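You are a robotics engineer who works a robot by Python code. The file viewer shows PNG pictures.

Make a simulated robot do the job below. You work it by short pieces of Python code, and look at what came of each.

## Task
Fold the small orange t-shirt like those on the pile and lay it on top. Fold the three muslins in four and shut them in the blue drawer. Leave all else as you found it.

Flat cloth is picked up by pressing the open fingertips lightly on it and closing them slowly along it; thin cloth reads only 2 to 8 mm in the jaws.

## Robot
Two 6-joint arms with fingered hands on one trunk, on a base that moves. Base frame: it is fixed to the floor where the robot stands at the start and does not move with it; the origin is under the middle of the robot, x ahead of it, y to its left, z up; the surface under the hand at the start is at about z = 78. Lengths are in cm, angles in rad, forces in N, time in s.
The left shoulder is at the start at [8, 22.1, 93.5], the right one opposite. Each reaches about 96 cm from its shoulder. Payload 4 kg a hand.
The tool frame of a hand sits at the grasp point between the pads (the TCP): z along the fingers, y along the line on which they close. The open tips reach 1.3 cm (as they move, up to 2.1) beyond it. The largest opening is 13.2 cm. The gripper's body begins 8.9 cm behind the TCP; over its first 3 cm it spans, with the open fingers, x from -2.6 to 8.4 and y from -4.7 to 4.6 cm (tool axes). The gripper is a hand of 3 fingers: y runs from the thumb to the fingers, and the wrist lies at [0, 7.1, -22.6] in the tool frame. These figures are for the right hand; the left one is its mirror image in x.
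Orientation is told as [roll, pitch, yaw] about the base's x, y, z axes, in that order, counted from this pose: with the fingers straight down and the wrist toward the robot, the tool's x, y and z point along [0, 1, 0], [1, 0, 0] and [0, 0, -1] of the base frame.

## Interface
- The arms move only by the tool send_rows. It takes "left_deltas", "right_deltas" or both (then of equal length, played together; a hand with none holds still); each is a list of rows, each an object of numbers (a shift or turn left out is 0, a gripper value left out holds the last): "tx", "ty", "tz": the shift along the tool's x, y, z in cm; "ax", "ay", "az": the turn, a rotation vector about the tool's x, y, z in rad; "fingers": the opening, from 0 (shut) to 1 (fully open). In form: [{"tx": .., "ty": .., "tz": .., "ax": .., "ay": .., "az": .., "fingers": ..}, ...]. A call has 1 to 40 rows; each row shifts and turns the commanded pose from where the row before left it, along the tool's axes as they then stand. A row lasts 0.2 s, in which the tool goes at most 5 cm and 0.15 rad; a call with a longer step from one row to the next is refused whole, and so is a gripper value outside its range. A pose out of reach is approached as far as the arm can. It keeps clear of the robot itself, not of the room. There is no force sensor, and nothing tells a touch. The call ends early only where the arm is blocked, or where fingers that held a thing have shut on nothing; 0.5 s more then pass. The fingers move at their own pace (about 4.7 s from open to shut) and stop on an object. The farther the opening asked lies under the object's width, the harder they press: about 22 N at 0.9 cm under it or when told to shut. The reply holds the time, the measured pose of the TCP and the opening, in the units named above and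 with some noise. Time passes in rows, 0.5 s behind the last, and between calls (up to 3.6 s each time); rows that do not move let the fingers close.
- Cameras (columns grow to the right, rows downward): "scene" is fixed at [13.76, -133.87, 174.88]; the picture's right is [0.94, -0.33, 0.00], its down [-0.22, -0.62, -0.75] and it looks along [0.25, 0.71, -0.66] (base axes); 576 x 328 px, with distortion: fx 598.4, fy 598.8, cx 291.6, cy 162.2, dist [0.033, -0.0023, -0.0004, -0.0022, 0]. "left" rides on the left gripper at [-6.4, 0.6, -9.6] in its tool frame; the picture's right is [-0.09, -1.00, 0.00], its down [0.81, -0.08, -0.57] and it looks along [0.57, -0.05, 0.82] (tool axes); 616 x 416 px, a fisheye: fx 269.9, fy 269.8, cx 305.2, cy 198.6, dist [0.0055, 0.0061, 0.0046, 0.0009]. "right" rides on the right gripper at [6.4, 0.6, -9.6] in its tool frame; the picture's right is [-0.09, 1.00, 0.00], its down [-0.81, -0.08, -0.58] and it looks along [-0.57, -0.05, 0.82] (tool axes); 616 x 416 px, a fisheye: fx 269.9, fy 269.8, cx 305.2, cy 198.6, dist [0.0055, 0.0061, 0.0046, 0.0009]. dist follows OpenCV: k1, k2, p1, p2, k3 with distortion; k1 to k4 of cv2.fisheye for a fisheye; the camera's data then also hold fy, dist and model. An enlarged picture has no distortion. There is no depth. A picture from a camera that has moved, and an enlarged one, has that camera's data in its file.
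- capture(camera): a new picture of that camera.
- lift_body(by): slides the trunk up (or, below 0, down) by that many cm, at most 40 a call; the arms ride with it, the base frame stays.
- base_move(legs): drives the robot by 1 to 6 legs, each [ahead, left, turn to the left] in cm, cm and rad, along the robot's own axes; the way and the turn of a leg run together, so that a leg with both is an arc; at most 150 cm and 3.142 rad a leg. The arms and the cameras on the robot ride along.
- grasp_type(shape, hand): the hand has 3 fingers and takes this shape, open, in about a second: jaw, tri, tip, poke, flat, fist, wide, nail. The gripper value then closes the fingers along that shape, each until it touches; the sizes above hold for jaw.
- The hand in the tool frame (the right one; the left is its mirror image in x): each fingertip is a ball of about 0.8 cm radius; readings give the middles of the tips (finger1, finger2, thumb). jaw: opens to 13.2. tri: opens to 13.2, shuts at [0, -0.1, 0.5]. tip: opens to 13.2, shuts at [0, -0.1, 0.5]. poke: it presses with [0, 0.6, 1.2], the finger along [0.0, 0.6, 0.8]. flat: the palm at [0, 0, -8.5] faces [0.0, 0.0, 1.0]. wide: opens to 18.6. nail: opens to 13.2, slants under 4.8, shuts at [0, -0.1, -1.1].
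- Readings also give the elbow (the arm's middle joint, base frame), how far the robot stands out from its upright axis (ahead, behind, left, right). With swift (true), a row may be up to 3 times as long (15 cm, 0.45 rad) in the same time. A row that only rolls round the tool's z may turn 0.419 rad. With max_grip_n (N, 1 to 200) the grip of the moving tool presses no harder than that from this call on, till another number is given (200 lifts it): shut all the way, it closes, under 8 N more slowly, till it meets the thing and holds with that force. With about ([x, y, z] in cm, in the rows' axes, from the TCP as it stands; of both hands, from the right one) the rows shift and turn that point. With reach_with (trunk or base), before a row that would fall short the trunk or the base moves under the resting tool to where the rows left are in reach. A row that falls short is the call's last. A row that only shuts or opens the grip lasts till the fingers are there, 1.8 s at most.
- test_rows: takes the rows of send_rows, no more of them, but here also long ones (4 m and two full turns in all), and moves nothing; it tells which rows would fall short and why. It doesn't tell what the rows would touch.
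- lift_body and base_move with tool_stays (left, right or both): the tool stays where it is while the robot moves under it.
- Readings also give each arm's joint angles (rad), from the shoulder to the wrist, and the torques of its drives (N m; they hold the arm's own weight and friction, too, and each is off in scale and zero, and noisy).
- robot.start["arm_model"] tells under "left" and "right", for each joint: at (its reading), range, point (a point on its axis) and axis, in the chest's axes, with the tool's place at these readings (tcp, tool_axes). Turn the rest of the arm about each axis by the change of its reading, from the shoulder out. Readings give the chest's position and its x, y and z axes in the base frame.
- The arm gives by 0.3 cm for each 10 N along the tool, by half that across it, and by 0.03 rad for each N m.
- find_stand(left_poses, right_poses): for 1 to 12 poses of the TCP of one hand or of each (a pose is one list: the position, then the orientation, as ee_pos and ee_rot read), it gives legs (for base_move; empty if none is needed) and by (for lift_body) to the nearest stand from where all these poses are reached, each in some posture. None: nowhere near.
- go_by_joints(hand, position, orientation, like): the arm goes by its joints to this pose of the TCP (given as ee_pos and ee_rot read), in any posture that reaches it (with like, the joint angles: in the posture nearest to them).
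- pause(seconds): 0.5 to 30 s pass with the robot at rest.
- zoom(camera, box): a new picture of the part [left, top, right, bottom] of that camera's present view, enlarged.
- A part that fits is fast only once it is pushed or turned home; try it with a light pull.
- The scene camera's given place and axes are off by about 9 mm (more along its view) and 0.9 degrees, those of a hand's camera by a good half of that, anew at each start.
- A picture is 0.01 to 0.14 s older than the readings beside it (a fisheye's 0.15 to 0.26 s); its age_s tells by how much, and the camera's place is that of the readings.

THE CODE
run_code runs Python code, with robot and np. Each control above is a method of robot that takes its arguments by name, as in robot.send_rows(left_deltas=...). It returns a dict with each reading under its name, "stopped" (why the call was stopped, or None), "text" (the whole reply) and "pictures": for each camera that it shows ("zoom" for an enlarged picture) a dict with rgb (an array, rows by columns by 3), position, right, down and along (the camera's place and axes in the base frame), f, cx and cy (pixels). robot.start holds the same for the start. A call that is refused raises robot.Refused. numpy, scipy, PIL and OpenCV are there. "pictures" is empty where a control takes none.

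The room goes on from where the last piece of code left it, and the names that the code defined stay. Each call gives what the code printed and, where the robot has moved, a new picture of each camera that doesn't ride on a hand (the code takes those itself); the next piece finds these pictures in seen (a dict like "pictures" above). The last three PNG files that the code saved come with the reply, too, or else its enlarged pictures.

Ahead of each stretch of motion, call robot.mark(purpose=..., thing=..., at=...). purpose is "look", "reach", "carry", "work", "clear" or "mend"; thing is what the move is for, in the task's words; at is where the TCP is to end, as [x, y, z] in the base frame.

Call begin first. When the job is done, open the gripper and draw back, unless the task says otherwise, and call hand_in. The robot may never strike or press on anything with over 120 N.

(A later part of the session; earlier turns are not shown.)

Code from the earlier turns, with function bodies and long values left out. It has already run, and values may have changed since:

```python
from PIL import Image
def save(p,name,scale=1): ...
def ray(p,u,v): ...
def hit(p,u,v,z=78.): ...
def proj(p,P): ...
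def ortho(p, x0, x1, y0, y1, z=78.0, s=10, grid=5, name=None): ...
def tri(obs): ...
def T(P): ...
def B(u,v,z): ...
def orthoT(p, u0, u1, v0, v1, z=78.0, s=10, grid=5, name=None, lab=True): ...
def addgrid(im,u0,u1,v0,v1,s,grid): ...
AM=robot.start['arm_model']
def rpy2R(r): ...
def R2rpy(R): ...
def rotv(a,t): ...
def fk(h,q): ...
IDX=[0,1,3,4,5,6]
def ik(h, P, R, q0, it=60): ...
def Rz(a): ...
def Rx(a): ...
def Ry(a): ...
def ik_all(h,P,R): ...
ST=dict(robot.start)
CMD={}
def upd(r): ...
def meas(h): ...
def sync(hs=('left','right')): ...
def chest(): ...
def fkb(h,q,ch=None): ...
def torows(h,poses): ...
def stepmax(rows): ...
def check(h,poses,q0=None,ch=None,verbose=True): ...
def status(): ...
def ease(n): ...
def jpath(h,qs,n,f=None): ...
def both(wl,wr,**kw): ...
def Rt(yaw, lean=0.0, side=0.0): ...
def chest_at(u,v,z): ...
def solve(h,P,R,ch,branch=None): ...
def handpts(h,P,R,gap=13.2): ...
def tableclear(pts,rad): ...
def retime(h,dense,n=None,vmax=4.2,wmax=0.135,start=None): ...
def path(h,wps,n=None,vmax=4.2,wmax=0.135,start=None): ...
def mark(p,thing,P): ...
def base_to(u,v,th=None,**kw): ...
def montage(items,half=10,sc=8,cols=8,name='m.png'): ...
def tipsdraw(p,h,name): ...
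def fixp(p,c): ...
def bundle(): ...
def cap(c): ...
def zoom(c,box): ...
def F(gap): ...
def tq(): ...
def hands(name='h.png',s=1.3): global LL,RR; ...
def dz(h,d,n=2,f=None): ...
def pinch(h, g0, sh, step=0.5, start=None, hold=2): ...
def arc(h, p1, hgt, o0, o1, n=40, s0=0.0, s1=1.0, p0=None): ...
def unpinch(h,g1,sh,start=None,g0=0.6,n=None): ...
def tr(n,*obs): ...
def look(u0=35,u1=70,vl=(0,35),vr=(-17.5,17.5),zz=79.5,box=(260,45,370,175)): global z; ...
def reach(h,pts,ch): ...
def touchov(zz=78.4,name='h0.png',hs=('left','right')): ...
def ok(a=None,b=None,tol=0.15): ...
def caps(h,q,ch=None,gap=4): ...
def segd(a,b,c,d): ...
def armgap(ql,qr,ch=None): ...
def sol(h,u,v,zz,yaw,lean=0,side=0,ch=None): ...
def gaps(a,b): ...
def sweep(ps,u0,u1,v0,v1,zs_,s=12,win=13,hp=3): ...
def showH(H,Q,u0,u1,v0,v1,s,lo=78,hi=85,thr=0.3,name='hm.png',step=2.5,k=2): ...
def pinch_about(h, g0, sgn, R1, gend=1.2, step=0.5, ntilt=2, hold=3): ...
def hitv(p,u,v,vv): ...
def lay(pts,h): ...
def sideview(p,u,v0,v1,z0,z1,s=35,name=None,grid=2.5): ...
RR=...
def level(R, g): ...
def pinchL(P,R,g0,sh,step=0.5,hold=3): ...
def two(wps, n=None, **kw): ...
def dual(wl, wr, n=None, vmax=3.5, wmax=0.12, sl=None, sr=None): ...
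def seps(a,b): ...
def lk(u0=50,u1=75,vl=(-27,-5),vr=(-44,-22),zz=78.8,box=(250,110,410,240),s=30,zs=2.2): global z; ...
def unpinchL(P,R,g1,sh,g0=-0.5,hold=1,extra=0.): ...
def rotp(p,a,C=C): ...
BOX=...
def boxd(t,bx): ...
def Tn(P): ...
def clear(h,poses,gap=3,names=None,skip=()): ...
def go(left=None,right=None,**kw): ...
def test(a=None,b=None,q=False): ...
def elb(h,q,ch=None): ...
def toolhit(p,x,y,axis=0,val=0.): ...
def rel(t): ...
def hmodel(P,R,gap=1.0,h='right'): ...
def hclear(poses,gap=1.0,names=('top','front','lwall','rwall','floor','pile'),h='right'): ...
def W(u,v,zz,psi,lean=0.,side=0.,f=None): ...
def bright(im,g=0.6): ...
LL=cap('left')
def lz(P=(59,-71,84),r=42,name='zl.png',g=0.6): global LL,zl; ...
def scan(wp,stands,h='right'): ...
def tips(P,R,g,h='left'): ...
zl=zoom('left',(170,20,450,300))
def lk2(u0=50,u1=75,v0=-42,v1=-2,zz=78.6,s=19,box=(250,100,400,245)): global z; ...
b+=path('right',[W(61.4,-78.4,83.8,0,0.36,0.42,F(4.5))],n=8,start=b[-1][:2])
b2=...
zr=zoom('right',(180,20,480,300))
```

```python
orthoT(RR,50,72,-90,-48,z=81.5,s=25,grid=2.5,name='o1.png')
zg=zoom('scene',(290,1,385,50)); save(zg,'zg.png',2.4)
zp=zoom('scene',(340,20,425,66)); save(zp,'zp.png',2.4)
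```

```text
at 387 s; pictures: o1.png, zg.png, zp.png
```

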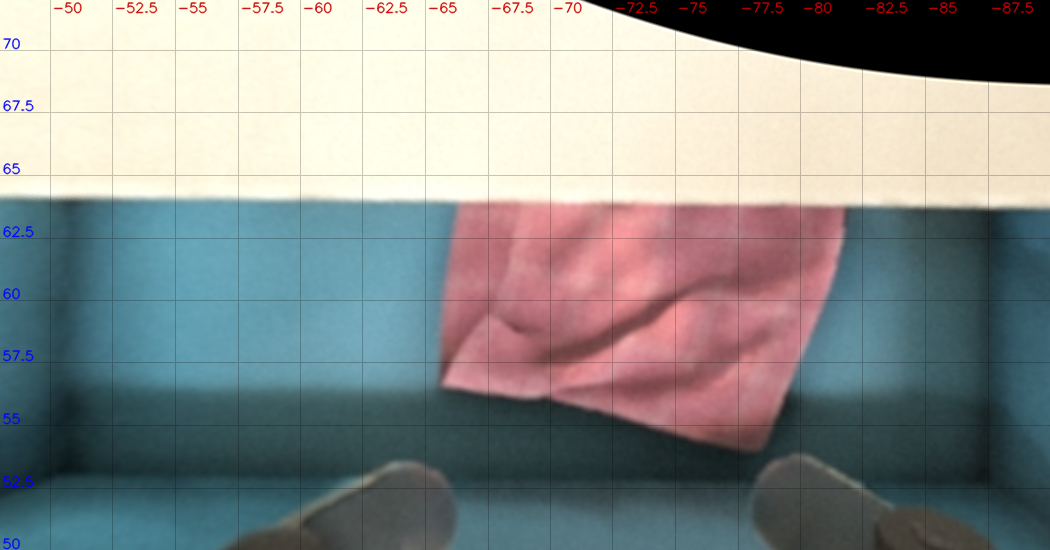

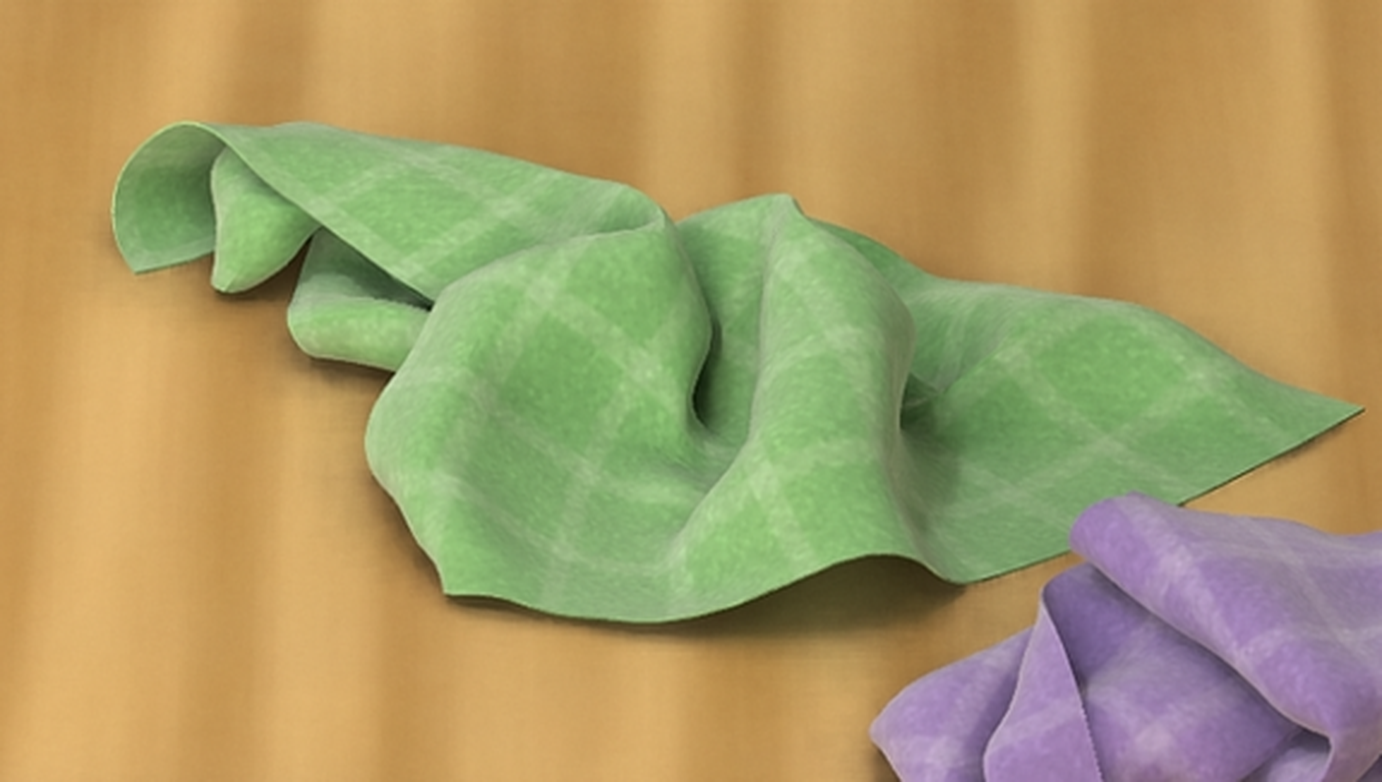

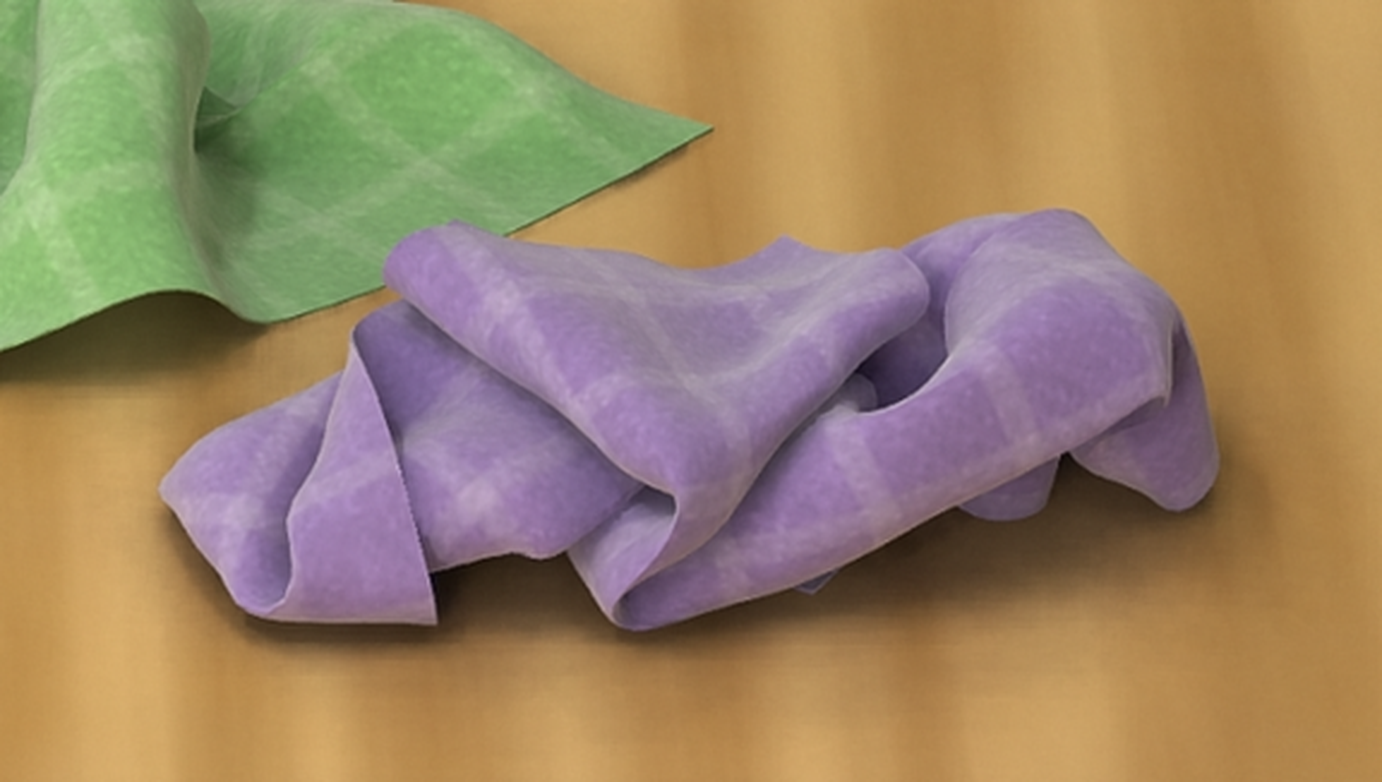

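```python
status(); print(BOX)
```

```text
left T [ 52.28 -33.74 101.58] err [-0.02 -0.04  0.08] rot err 0.005 gap 1.29 q [ 0.26 -0.27  0.    1.84  1.41 -1.65  1.28]
right T [ 56.96 -73.97  97.92] err [-0.04  0.03 -0.08] rot err 0.003 gap 4.61 q [ 0.45 -0.07  0.    1.83  0.77 -1.76  1.36]
t 387.2 chest [ 11.3  -43.57 154.55] stopped None
{'pile': ((32.5, 51.2), (-62, -38), (78, 86.5)), 'case': ((63.0, 100), (-92, -48), (78, 91.9)), 'front': ((51.2, 52.3), (-90.4, -48.2), (78.5, 91.2)), 'table': ((26.5, 100), (-92, 73), (70, 78)), 'lwall': ((52.3, 63), (-49.8, -48.9), (79, 88.6)), 'rwall': ((52.3, 63), (-89.7, -88.8), (79, 88.6)), 'top': ((63.0, 100), (-90.5, -48), (90.2, 91.95)), 'floor': ((52, 95), (-89, -49), (79, 80.45))}
at 387 s; pictures: none, as the robot has not moved
```

```python
S=cap('scene'); save(S,'s.png',2)
c=proj(S,B(75,45,79))[0]; print(c)
zg=zoom('scene',(c[0]-60,c[1]-40,c[0]+60,c[1]+40)); save(bright(zg['rgb'],0.8),'zg.png',2)
orthoT(zg,45,100,20,70,z=79,s=16,grid=5,name='o.png')
```

```text
[355.52   34.662]
Traceback (most recent call last):
  File "code163", line 3, in <module>
    zg=zoom('scene',(c[0]-60,c[1]-40,c[0]+60,c[1]+40)); save(bright(zg['rgb'],0.8),'zg.png',2)
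  File "code17", line 12, in zoom
    return fixp(robot.zoom(camera=c,box=[int(round(b)) for b in box])['pictures']['zoom'],CAL[c])
                ~~~~~~~~~~^^^^^^^^^^^^^^^^^^^^^^^^^^^^^^^^^^^^^^^^^^^
Refused: -5 is not a number from 0 to 328
at 387 s; pictures: s.png
```

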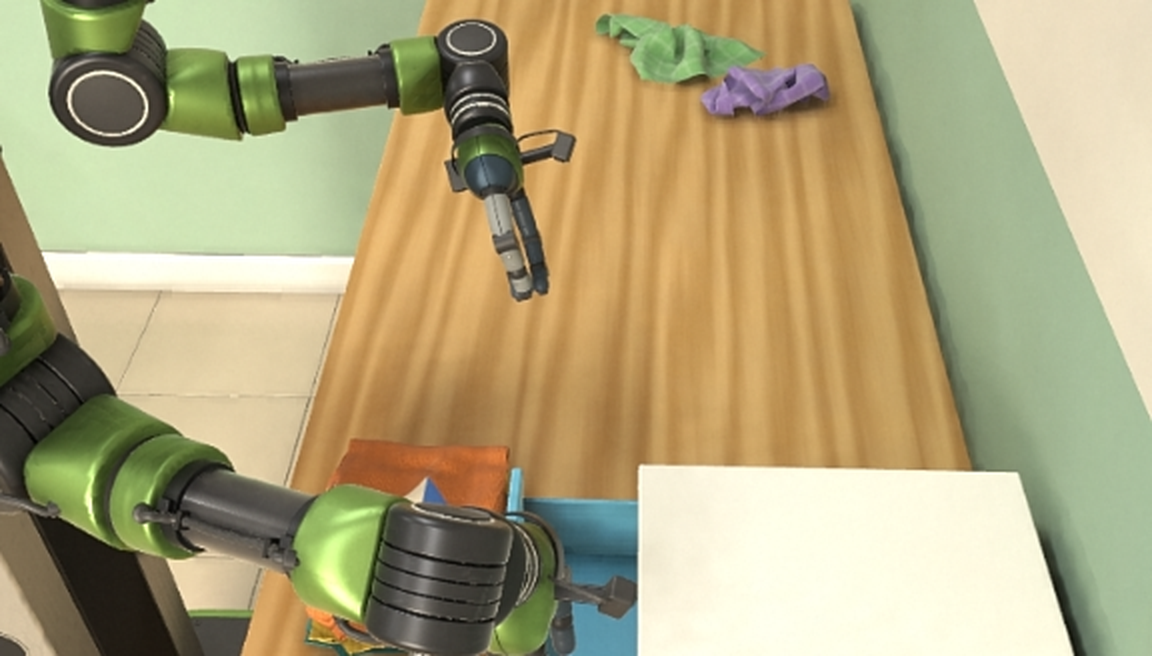

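```python
zg=zoom('scene',(290,0,386,54)); save(bright(zg['rgb'],0.8),'zg.png',2.2)
zp=zoom('scene',(340,15,425,68)); save(bright(zp['rgb'],0.8),'zp.png',2.2)
z2=zoom('scene',(280,0,440,80))
orthoT(z2,45,100,20,70,z=79,s=16,grid=5,name='o.png')
print(zg['rgb'].shape)
```

```text
(326, 576, 3)
at 387 s; pictures: zg.png, zp.png, o.png
```

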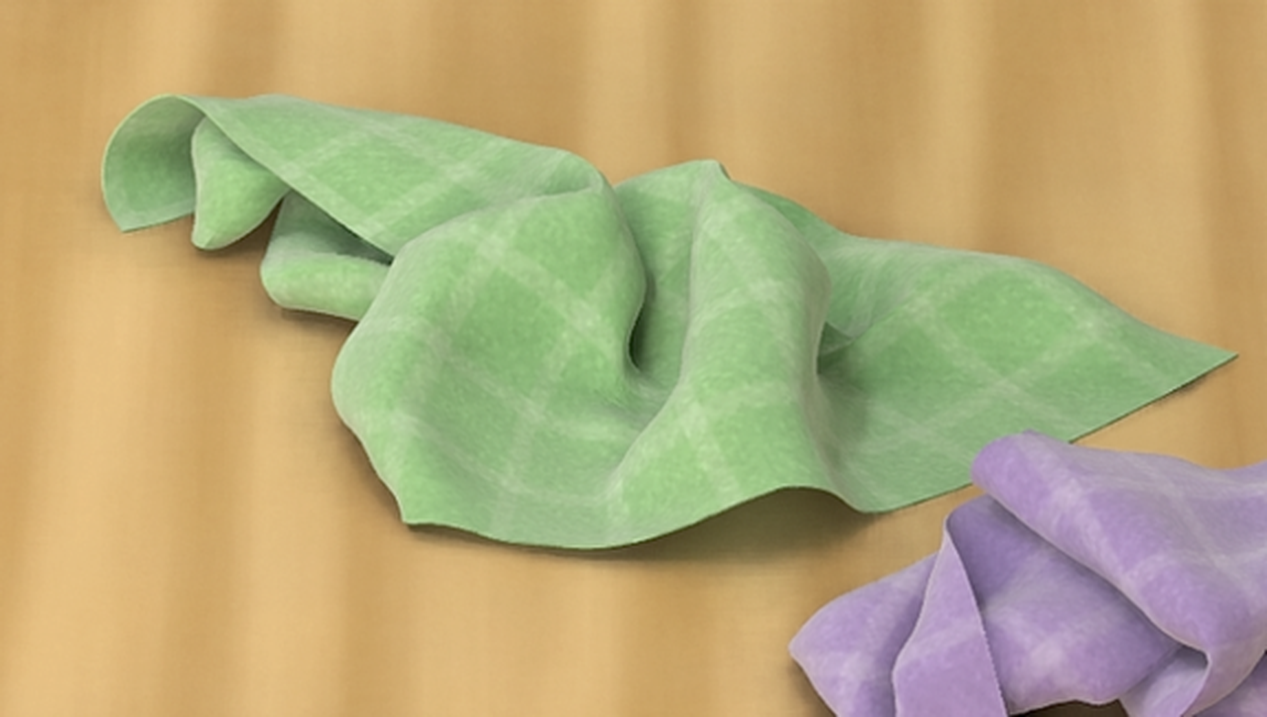

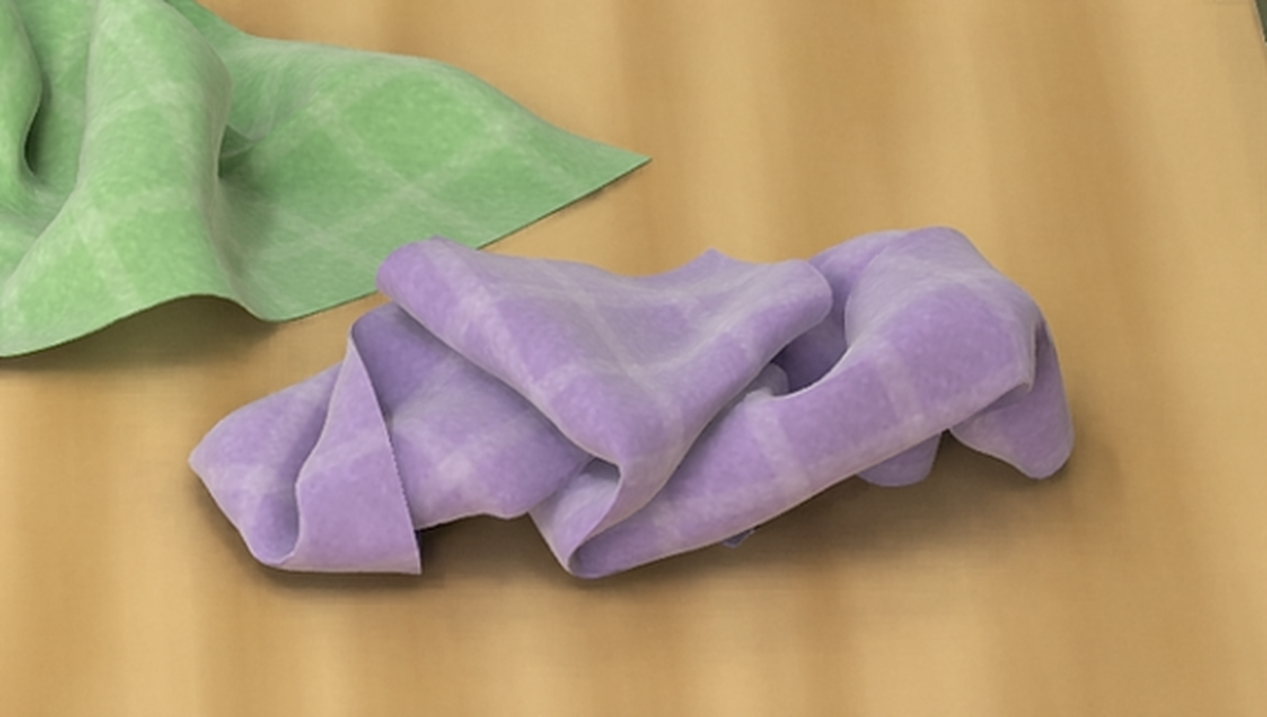

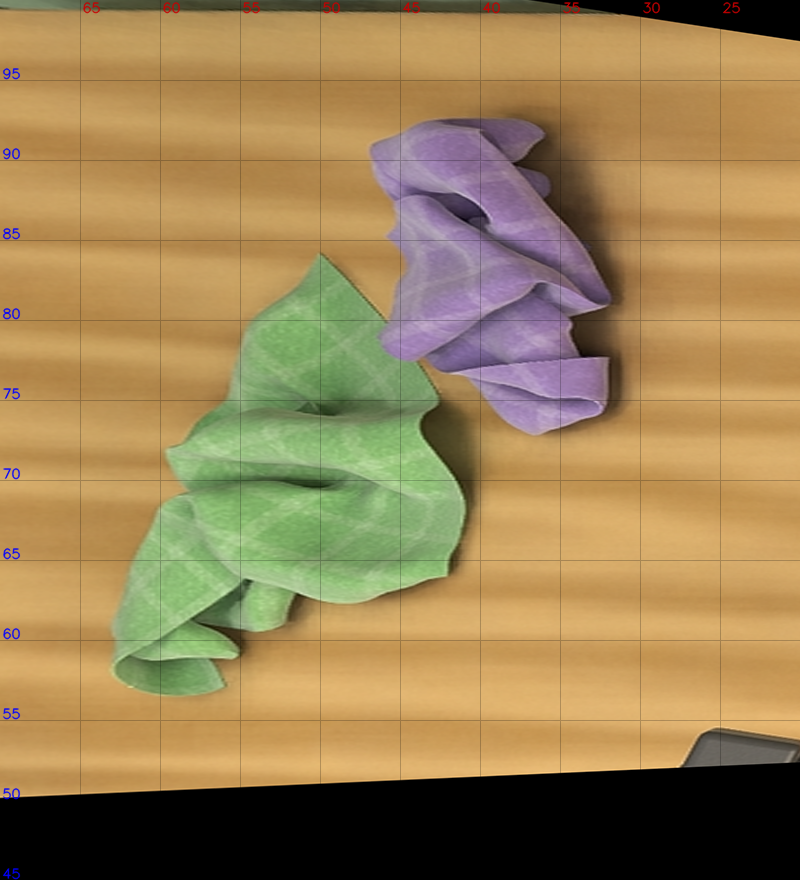

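```python
print(np.round(AM['left']['range'],2)); print(np.round(AM['right']['range'],2)); print(IDX)
print({k:v for k,v in ST.items() if 'stands' in k or 'robot' in k})
for st in [(18,34,135),(18,34,145),(18,34,152),(12,34,140)]:
    ch=chest_at(*st); print(st)
    print(' L',[(y,)+sol('left',80,49.5,79.2,y,ch=ch)[1:] for y in (0.5,0.7,0.9,1.1,1.3,1.5)])
    print(' R',[(y,)+sol('right',66.5,45,79.2,y,ch=ch)[1:] for y in (-2.0,-2.2,-2.4,-2.6,-2.8,-3.0,-3.2)])
```

```text
[[-1.87  1.87]
 [-1.15  2.16]
 [ 0.    0.  ]
 [ 0.03  2.57]
 [-2.86  2.86]
 [-2.01  2.01]
 [-3.    3.  ]]
[[-1.87  1.87]
 [-1.15  2.16]
 [ 0.    0.  ]
 [ 0.03  2.57]
 [-2.86  2.86]
 [-2.01  2.01]
 [-3.    3.  ]]
[0, 1, 3, 4, 5, 6]
{'robot x, y, heading': [-5.37, -44.42, -0.368], 'stands out': [52.0, 29.0, 34.0, 44.0]}
(18, 34, 135)
 L [(0.5, 1.86, 0.0), (0.7, 0.27, 0.0), (0.9, 0.0, 0.06), (1.1, 0.01, 0.14), (1.3, 0.0, 0.23), (1.5, 0.01, 0.34)]
 R [(-2.0, 0.01, 0.43), (-2.2, 0.0, 0.19), (-2.4, 1.38, 0.0), (-2.6, 7.07, 0.0), (-2.8, 12.51, 0.0), (-3.0, 17.51, 0.0), (-3.2, 22.07, 0.0)]
(18, 34, 145)
 L [(0.5, 2.39, 0.06), (0.7, 1.67, 0.01), (0.9, 0.9, 0.0), (1.1, 0.01, 0.3), (1.3, 0.01, 0.54), (1.5, 0.0, 0.61)]
 R [(-2.0, 0.01, 0.57), (-2.2, 0.0, 0.28), (-2.4, 0.9, 0.0), (-2.6, 8.15, 0.0), (-2.8, 14.92, 0.0), (-3.0, 20.93, 0.0), (-3.2, 26.38, 0.0)]
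(18, 34, 152)
 L [(0.5, 6.18, 0.0), (0.7, 5.62, 0.0), (0.9, 4.94, 0.0), (1.1, 3.77, 0.44), (1.3, 3.1, 0.4), (1.5, 2.27, 0.37)]
 R [(-2.0, 0.01, 0.75), (-2.2, 0.0, 0.41), (-2.4, 0.18, 0.0), (-2.6, 9.71, 0.0), (-2.8, 18.31, 0.0), (-3.0, 26.17, 0.0), (-3.2, 36.05, 0.0)]
(12, 34, 140)
 L [(0.5, 4.36, 0.0), (0.7, 3.73, 0.0), (0.9, 2.35, 0.33), (1.1, 1.86, 0.41), (1.3, 0.95, 0.38), (1.5, 0.01, 0.35)]
 R [(-2.0, 0.0, 0.6), (-2.2, 0.0, 0.34), (-2.4, 0.0, 0.05), (-2.6, 5.52, 0.0), (-2.8, 11.93, 0.0), (-3.0, 17.87, 0.0), (-3.2, 23.38, 0.0)]
at 387 s; pictures: none, as the robot has not moved
```

```python
mark('reach','green muslin',B(79.5,49,91))
base_to(17,33); status()
dz=-15.5
wl=[(B(78.5,49.5,92-dz),Rt(1.1,0.0),F(4.2))]; wr=[(B(66,42.5,92-dz),Rt(-2.25,0.0),F(4.2))]
a,b=dual(wl,wr); print(len(a),ok(a,b),gaps(a,b),test(a,b))
```

```text
base [17.26 33.47  0.  ] hd -0.004 None
left T [ 58.27  42.81 101.61] err [0. 0. 0.] rot err 0.000 gap 1.29 q [ 0.26 -0.27  0.    1.84  1.41 -1.65  1.28]
right T [62.8   2.56 97.89] err [0. 0. 0.] rot err 0.000 gap 4.61 q [ 0.45 -0.07  0.    1.84  0.77 -1.76  1.36]
t 391.6 chest [ 17.28  33.05 154.55] stopped None
left maxerr 2.37 margins [1.62 0.9  0.73 1.47 0.   1.52] dq 0.08 elbow zmin 116.9 qend [ 0.01  0.54  0.    1.3   0.72 -2.01  1.38]
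right maxerr 0.01 margins [1.25 1.04 0.58 2.1  0.26 0.12] dq 0.14 elbow zmin 116.9 qend [-0.62  0.23  0.    1.78  0.18 -1.33  2.89]
NOT OK [np.float64(2.374043302834402), np.float64(0.012007433422101848)] [(np.float64(1.84), np.float64(0.075)), (np.float64(3.43), np.float64(0.047))]
left hand would fall short: row 11, 12, 13 (row 11: joint 5 at its end (1 is at the shoulder); short by 1.3 cm and 0.052 rad; no clear posture reaches the last pose from here; it does with the base 0.0 cm ahead and 10.0 to the left; it does with the tool turned by [-0.017, -0.262, 0.0] rad about the base axes; with reach_with the robot looks for a place from which the rows are in reach)
14 False (4.6, 7, 7) False
at 392 s; pictures: scene
```

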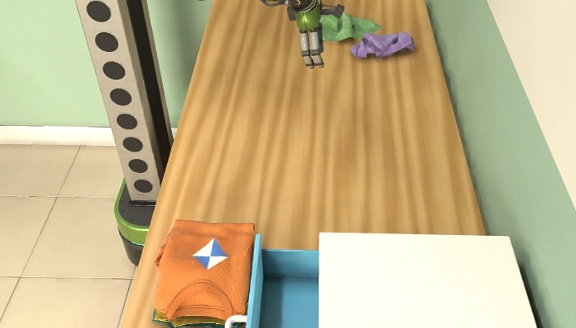

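```python
hands('h0.png'); L0=LL; R0_=RR
c=proj(LL,B(72,48,79))[0]; print(c)
zl0=zoom('left',(max(c[0]-130,0),max(c[1]-90,0),min(c[0]+130,616),c[1]+90)); save(zl0,'zl.png',1.8)
orthoT(LL,50,97,25,68,z=79,s=18,grid=5,name='o.png')
```

```text
[126.415  30.759]
at 392 s; pictures: h0.png, zl.png, o.png
```

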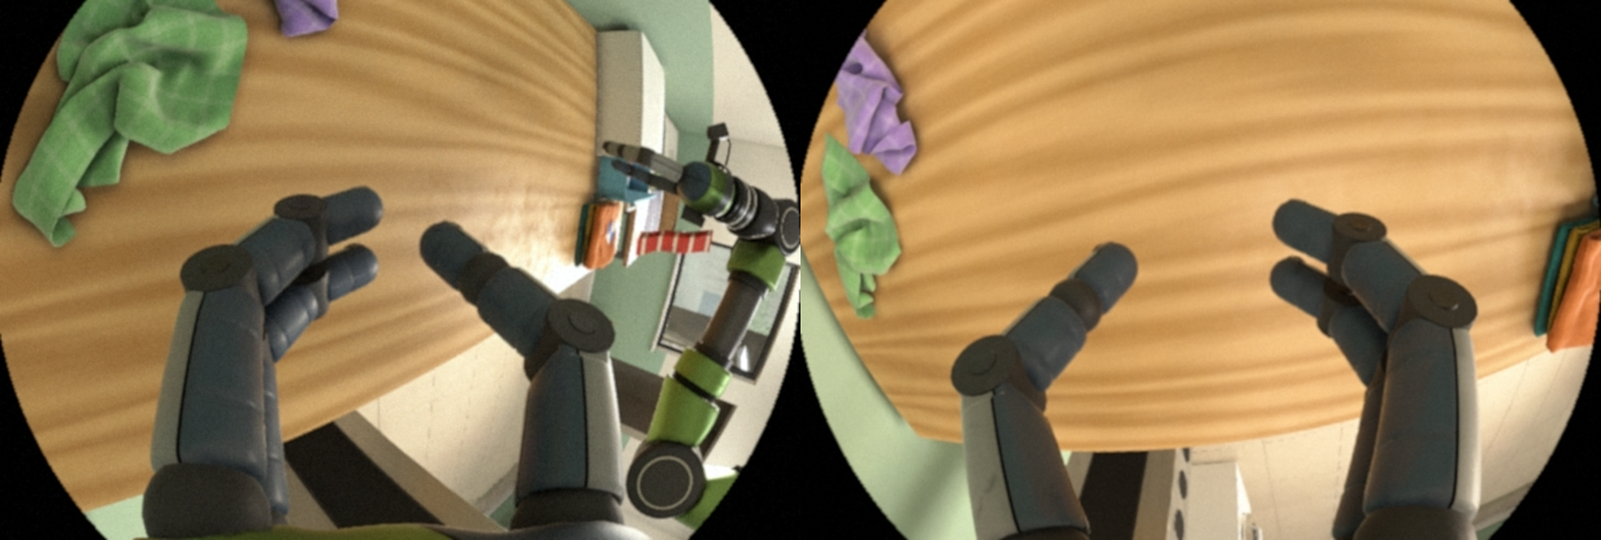

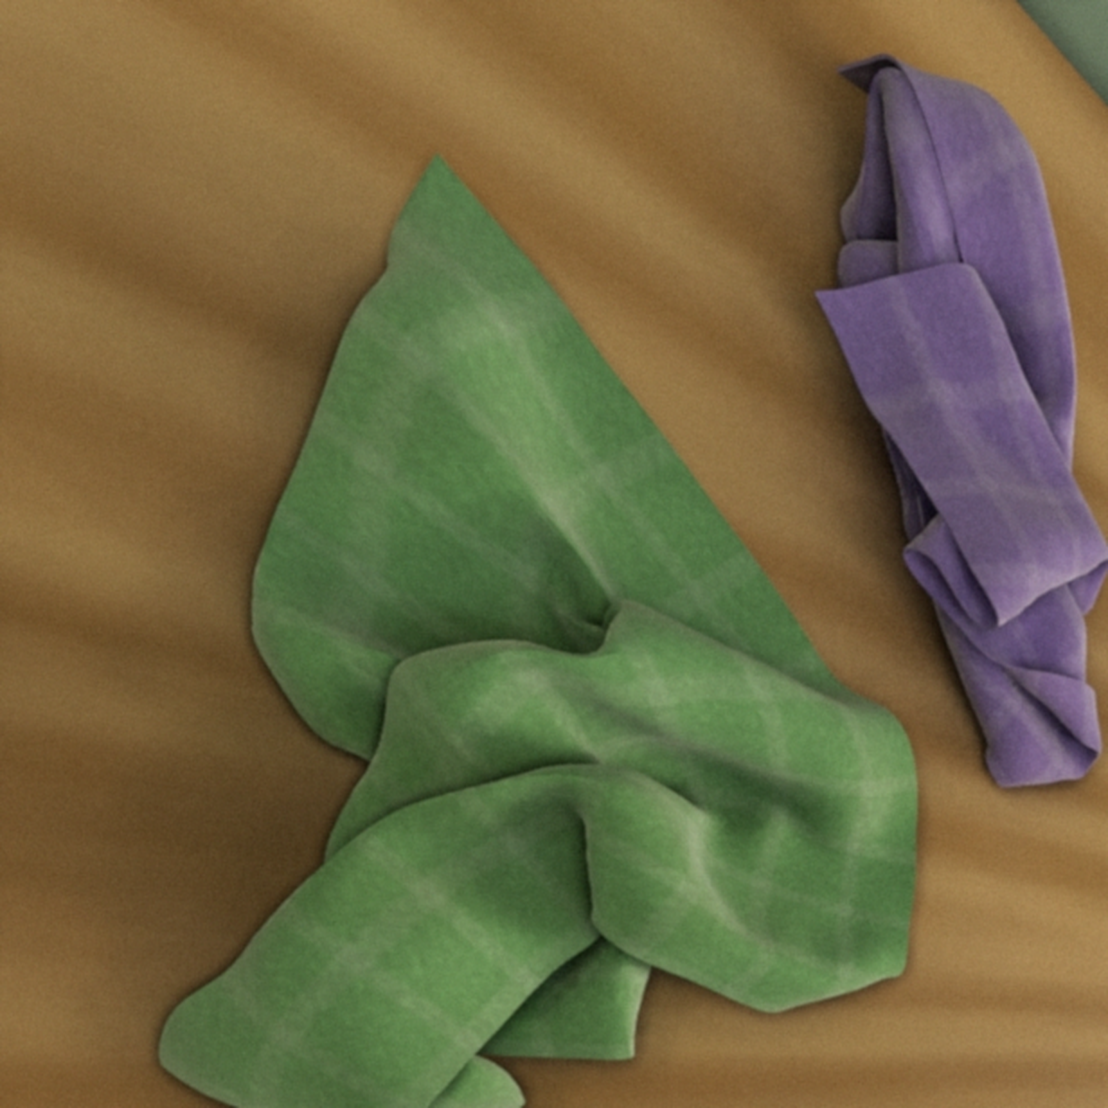

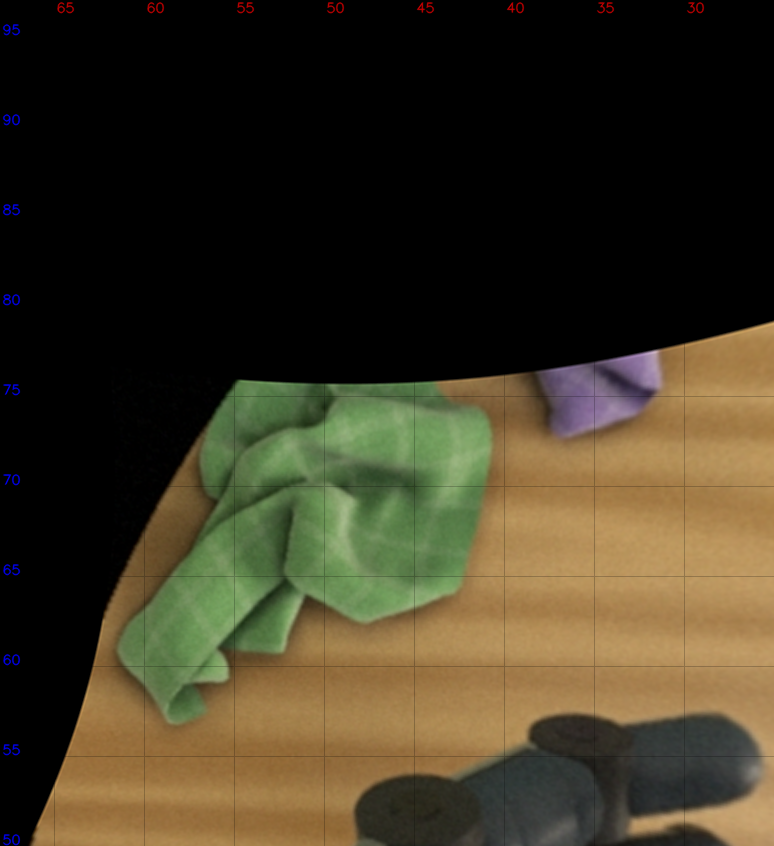

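```python
def o_(p,x,y,s): return (p,(x+.5)/s-.5,(y+.5)/s-.5)
A_=tr('A',o_(zl0,437,155,1.8),o_(zg,1237,354,2.2))
B_=tr('B',o_(zl0,903,975,1.8),o_(zg,405,521,2.2))
tr('P2',o_(zl0,816,291,1.8),o_(zp,712,251,2.2))
tr('Pv',o_(zl0,1000,625,1.8),o_(zp,385,262,2.2))
print(T(hit(zl0,*o_(zl0,437,155,1.8)[1:],78.3)),T(hit(zl0,*o_(zl0,840,72,1.8)[1:],79)))
im=orthoT(zl0,55,97,28,62,z=78.5,s=22,grid=2.5); Image.fromarray(bright(im,0.7)).save('o.png')
c=proj(RR,B(75,42,79))[0]; print(c)
zr0=zoom('right',(max(c[0]-60,0),max(c[1]-90,0),c[0]+60,c[1]+90)); save(bright(zr0['rgb'],0.8),'zr.png',1.8)
```

```text
A [84.2  50.61 78.59] [0.1 0.1]
B [64.09 42.51 78.79] [0.03 0.03]
P2 [84.71 42.25 80.97] [0.09 0.09]
Pv [76.85 38.01 83.1 ] [0.18 0.18]
[84.28 50.6  78.3 ] [92.17 39.89 79.  ]
[ 53.253 133.076]
at 392 s; pictures: o.png, zr.png
```

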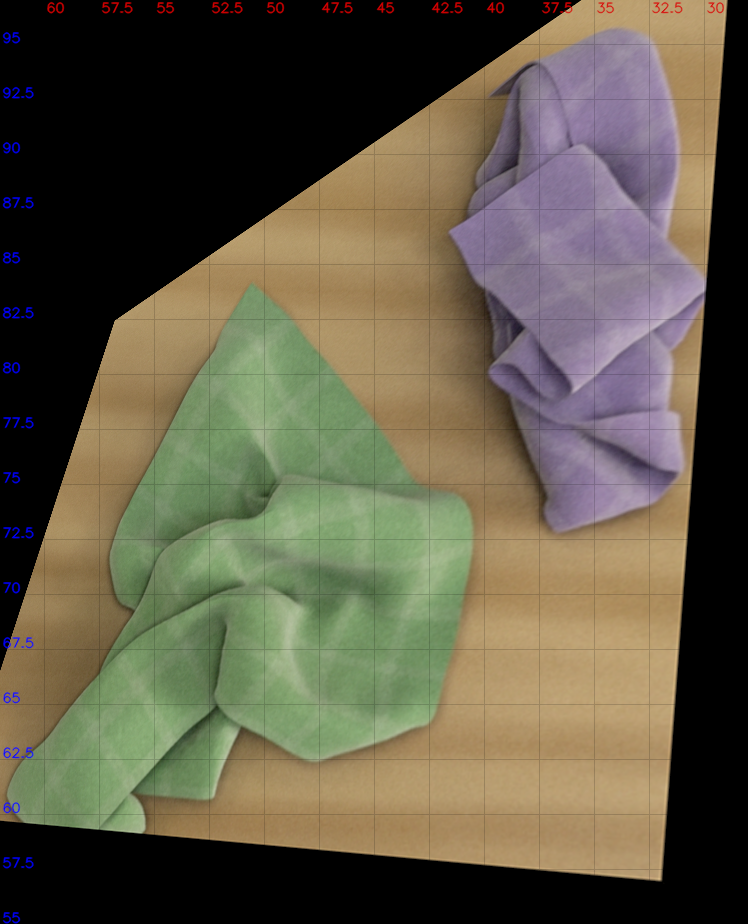

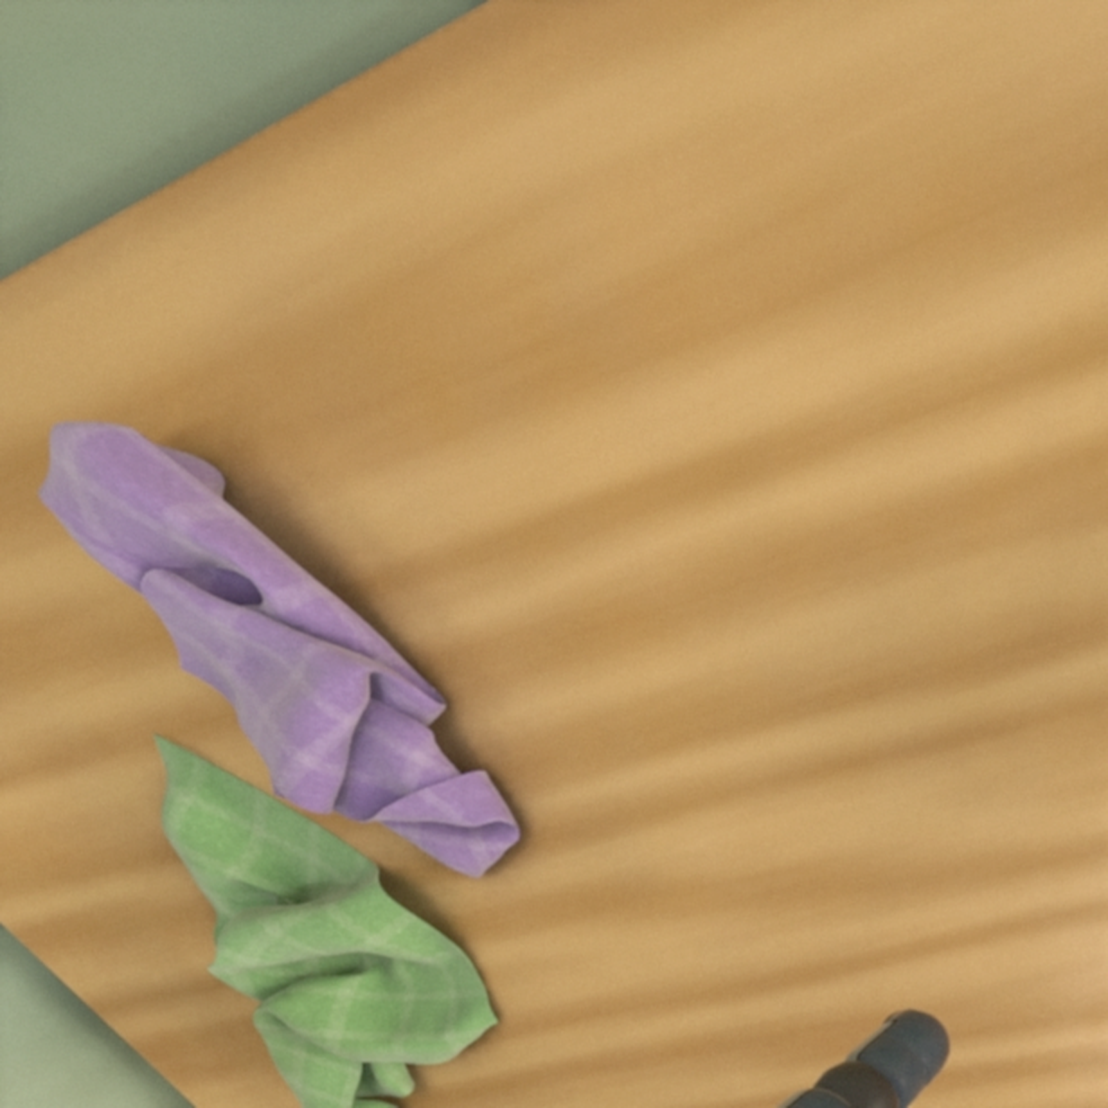

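```python
for cz in (122,126,130,134,138):
    ch=chest_at(17.28,33.05,cz); print(cz)
    print(' L',[(y,)+sol('left',78.8,48.6,79.2,y,ch=ch)[1:] for y in (0.6,0.7,0.8,0.9,1.0)], sol('left',87,52,83,0.7,0.4,ch=ch)[1:])
    print(' R',[(y,)+sol('right',70,46,79.2,y,ch=ch)[1:] for y in (-2.2,-2.3,-2.4)])
```

```text
122
 L [(0.6, 12.52, 0.0), (0.7, 10.9, 0.0), (0.8, 9.28, 0.0), (0.9, 7.65, 0.0), (1.0, 6.03, 0.0)] (4.08, 0.0)
 R [(-2.2, 0.01, 0.14), (-2.3, 0.0, 0.04), (-2.4, 1.28, 0.0)]
126
 L [(0.6, 9.48, 0.0), (0.7, 8.06, 0.0), (0.8, 6.61, 0.0), (0.9, 5.12, 0.0), (1.0, 3.61, 0.0)] (1.4, 0.0)
 R [(-2.2, 0.0, 0.17), (-2.3, 0.0, 0.06), (-2.4, 1.14, 0.0)]
130
 L [(0.6, 6.17, 0.0), (0.7, 4.97, 0.0), (0.8, 3.7, 0.0), (0.9, 2.38, 0.0), (1.0, 1.01, 0.0)] (0.0, 0.04)
 R [(-2.2, 0.0, 0.19), (-2.3, 0.02, 0.07), (-2.4, 0.98, 0.0)]
134
 L [(0.6, 2.56, 0.0), (0.7, 1.59, 0.0), (0.8, 0.54, 0.0), (0.9, 0.0, 0.02), (1.0, 0.02, 0.06)] (0.0, 0.14)
 R [(-2.2, 0.0, 0.22), (-2.3, 0.01, 0.09), (-2.4, 0.8, 0.0)]
138
 L [(0.6, 0.0, 0.05), (0.7, 0.0, 0.08), (0.8, 0.01, 0.1), (0.9, 0.0, 0.13), (1.0, 0.0, 0.17)] (0.0, 0.25)
 R [(-2.2, 0.0, 0.25), (-2.3, 0.01, 0.11), (-2.4, 0.58, 0.0)]
at 392 s; pictures: none, as the robot has not moved
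```

```python
dz=-15.5
wl=[(B(77,48.3,88-dz),Rt(0.85,0.22),F(4.0))]; wr=[(B(67,40,92-dz),Rt(-2.2,0.0),F(4.0))]
a,b=dual(wl,wr); good=ok(a,b); print(len(a),good,gaps(a,b),test(a,b))
if good and test(a,b):
    go(a,b); upd(robot.lift_body(by=dz)); sync(); status()
    hands('h0.png')
    c=proj(LL,B(79,50,79))[0]; zl=zoom('left',(c[0]-70,c[1]-70,c[0]+70,c[1]+70)); save(bright(zl['rgb'],0.8),'zl.png',1.5)
    Image.fromarray(np.hstack([orthoT(LL,70,90,40,60,z=78.5,s=36,grid=2.5),orthoT(RR,58,78,35,55,z=78.8,s=36,grid=2.5)])).save('o1.png')
```

```text
left maxerr 0.68 margins [1.62 0.9  0.73 1.47 0.   1.69] dq 0.08 elbow zmin 116.9 qend [-0.03  0.38  0.    1.45  0.58 -2.01  1.03]
right maxerr 0.01 margins [1.31 1.05 0.59 2.1  0.26 0.22] dq 0.13 elbow zmin 116.9 qend [-0.55  0.22  0.    1.79  0.25 -1.36  2.78]
NOT OK [np.float64(0.6814010085004085), np.float64(0.010956599755387857)] [(np.float64(1.63), np.float64(0.088)), (np.float64(3.24), np.float64(0.043))]
left hand would fall short: row 13 (row 13: joint 5 at its end (1 is at the shoulder); short by 1.2 cm and 0.07 rad; no clear posture reaches the last pose from here; it does with the base 7.1 cm ahead and 7.1 to the left; it does with the tool turned by [0.122, -0.227, 0.035] rad about the base axes; with reach_with the robot looks for a place from which the rows are in reach)
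14 False (1.5, 7, 7) False
at 392 s; pictures: scene
```

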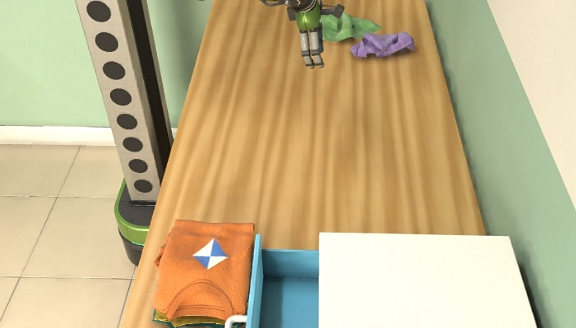

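```python
wl=[(B(77.5,48.3,87-dz),Rt(0.85,0.3),F(4.0))]; wr=[(B(64,34,91-dz),Rt(-2.2,0.0),F(4.0))]
a,b=dual(wl,wr); good=ok(a,b); print(len(a),good,gaps(a,b),test(a,b))
if good and test(a,b):
    go(a,b); upd(robot.lift_body(by=dz)); sync(); status()
    hands('h0.png')
    c=proj(LL,B(79,50,79))[0]; zl=zoom('left',(c[0]-70,c[1]-70,c[0]+70,c[1]+70)); save(bright(zl['rgb'],0.8),'zl.png',1.5)
    Image.fromarray(np.hstack([orthoT(LL,70,90,40,60,z=78.5,s=36,grid=2.5),orthoT(RR,58,78,35,55,z=78.8,s=36,grid=2.5)])).save('o1.png')
```

```text
left maxerr 0.01 margins [1.62 0.9  0.73 1.47 0.05 1.71] dq 0.10 elbow zmin 116.9 qend [-0.03  0.34  0.    1.48  0.56 -1.95  0.98]
right maxerr 0.01 margins [1.41 1.04 0.55 2.1  0.26 0.3 ] dq 0.14 elbow zmin 116.9 qend [-0.46  0.07  0.    1.95  0.31 -1.4   2.7 ]
12 True (7.4, 7, 7) True
left T [77.54 48.44 87.08] err [0. 0. 0.] rot err 0.000 gap 3.94 q [-0.03  0.34  0.    1.5   0.56 -1.96  0.99]
right T [64.08 34.17 91.02] err [0. 0. 0.] rot err 0.000 gap 3.96 q [-0.47  0.06  0.    1.96  0.3  -1.4   2.7 ]
t 397.4 chest [ 17.46  33.34 139.07] stopped None
at 397 s; pictures: scene, h0.png, zl.png, o1.png
```

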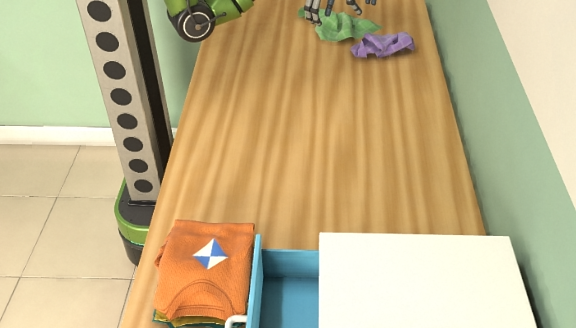

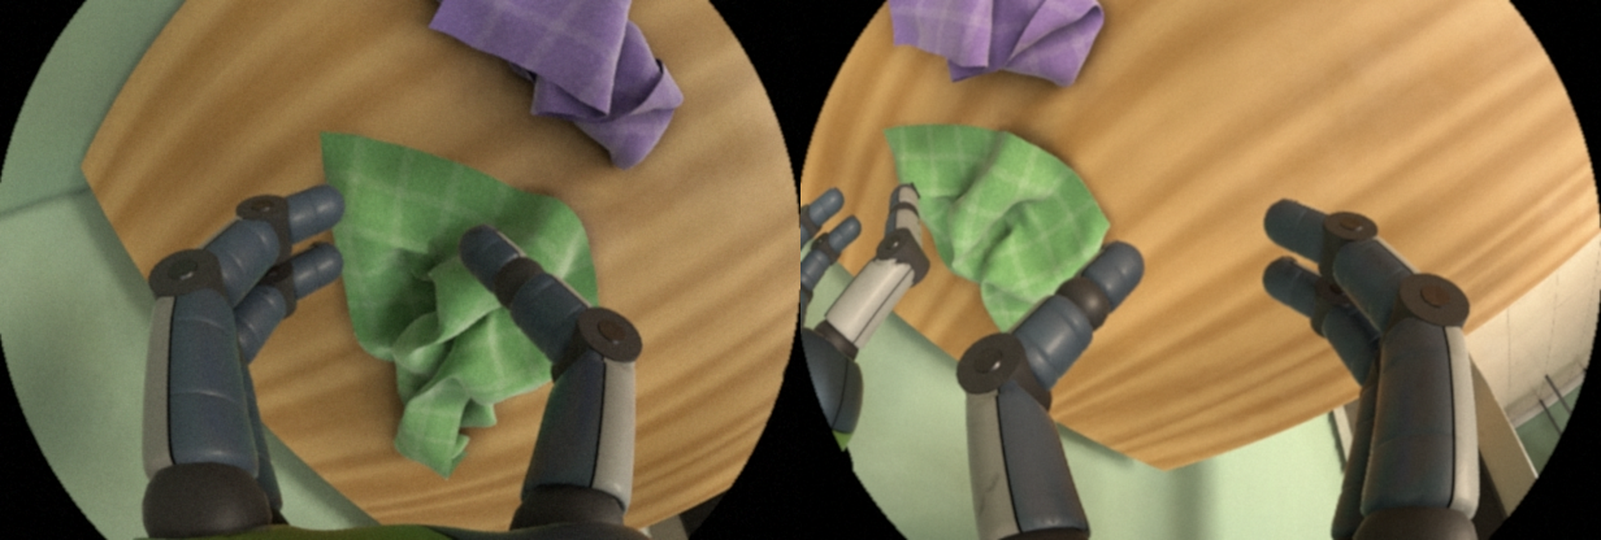

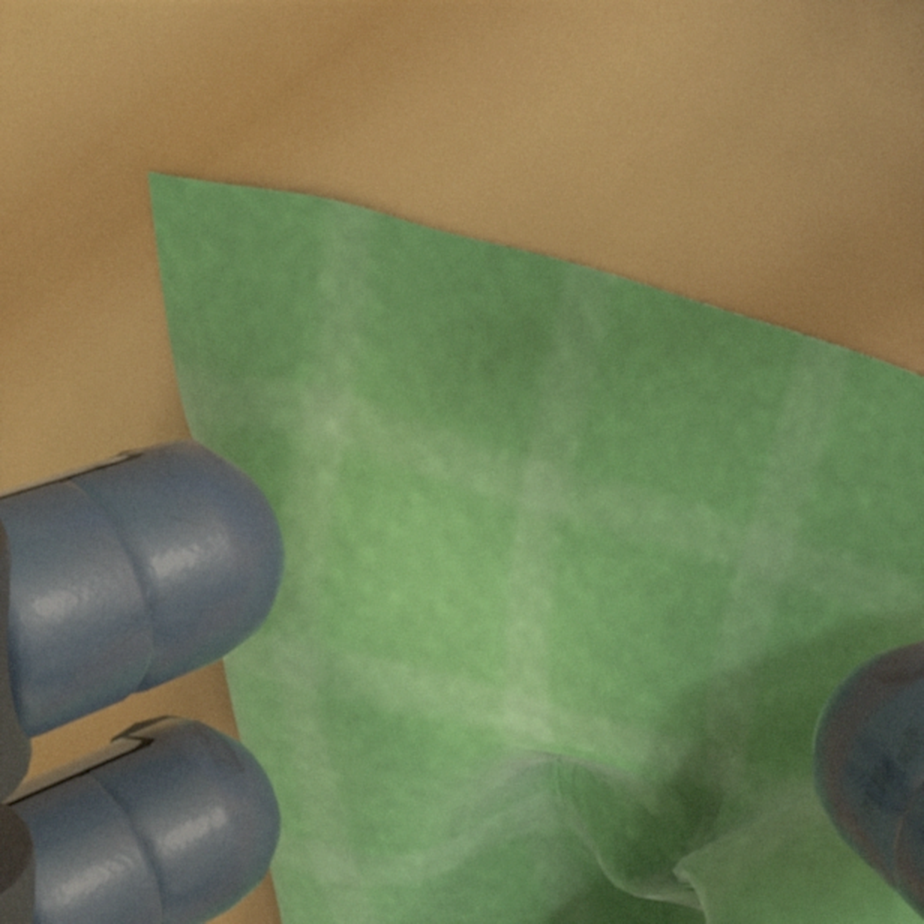

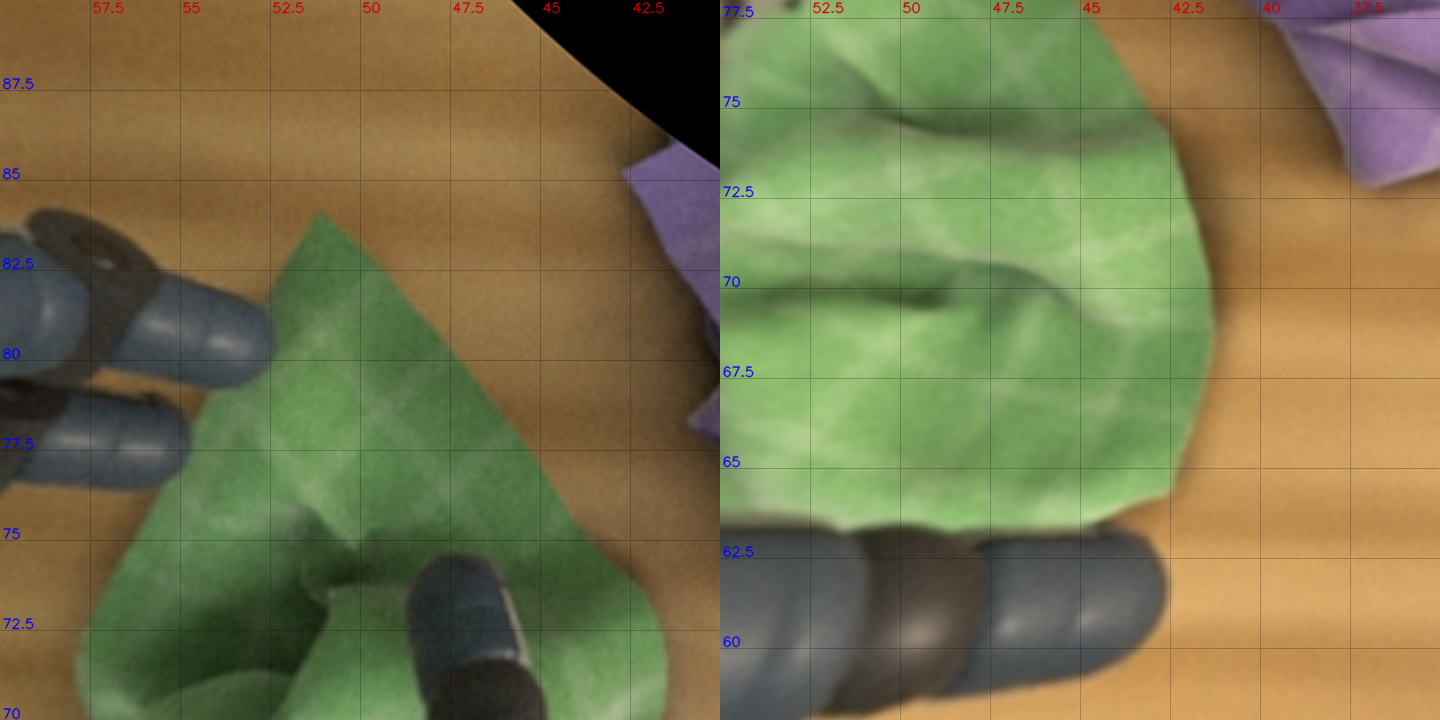

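```python
PA=B(78.7,48.9,79.15); RA=Rt(0.72)
a=path('left',[(B(78.5,48.8,82.3),Rt(0.76,0.11),F(4)),(PA,level(RA,4),F(4))],vmax=2.6)
a2=pinchL(PA,RA,4.0,-0.5)
print(len(a),len(a2),ok(a+a2),test(a+a2),gaps(a+a2,[CMD['right']]*len(a+a2)))
if ok(a+a2) and test(a+a2):
    mark('reach','green muslin',PA); go(a+[a[-1]]+a2); status()
    hands('h0.png')
    c=proj(LL,meas('left')[0])[0]; zl=zoom('left',(c[0]-90,c[1]-90,c[0]+90,c[1]+90)); save(bright(zl['rgb'],0.8),'zl.png',1.4)
```

```text
left maxerr 0.01 margins [1.81 1.52 0.73 2.31 0.04 2.03] dq 0.20 elbow zmin 105.4 qend [-0.06  0.58  0.    0.88  0.46 -1.91  0.83]
5 11 True True (7.8, 7, 7)
left maxerr 0.01 margins [1.81 1.52 0.73 2.31 0.04 2.03] dq 0.20 elbow zmin 105.4 qend [-0.06  0.58  0.    0.88  0.46 -1.91  0.83]
left T [78.04 48.31 79.22] err [0.09 0.07 0.07] rot err 0.005 gap 1.0 q [-0.05  0.57  0.    0.89  0.46 -1.92  0.83]
right T [64.02 34.06 90.95] err [-0.06 -0.11 -0.07] rot err 0.002 gap 3.96 q [-0.46  0.06  0.    1.96  0.3  -1.39  2.7 ]
t 400.8 chest [ 17.43  33.33 139.08] stopped None
at 401 s; pictures: scene, h0.png, zl.png
```

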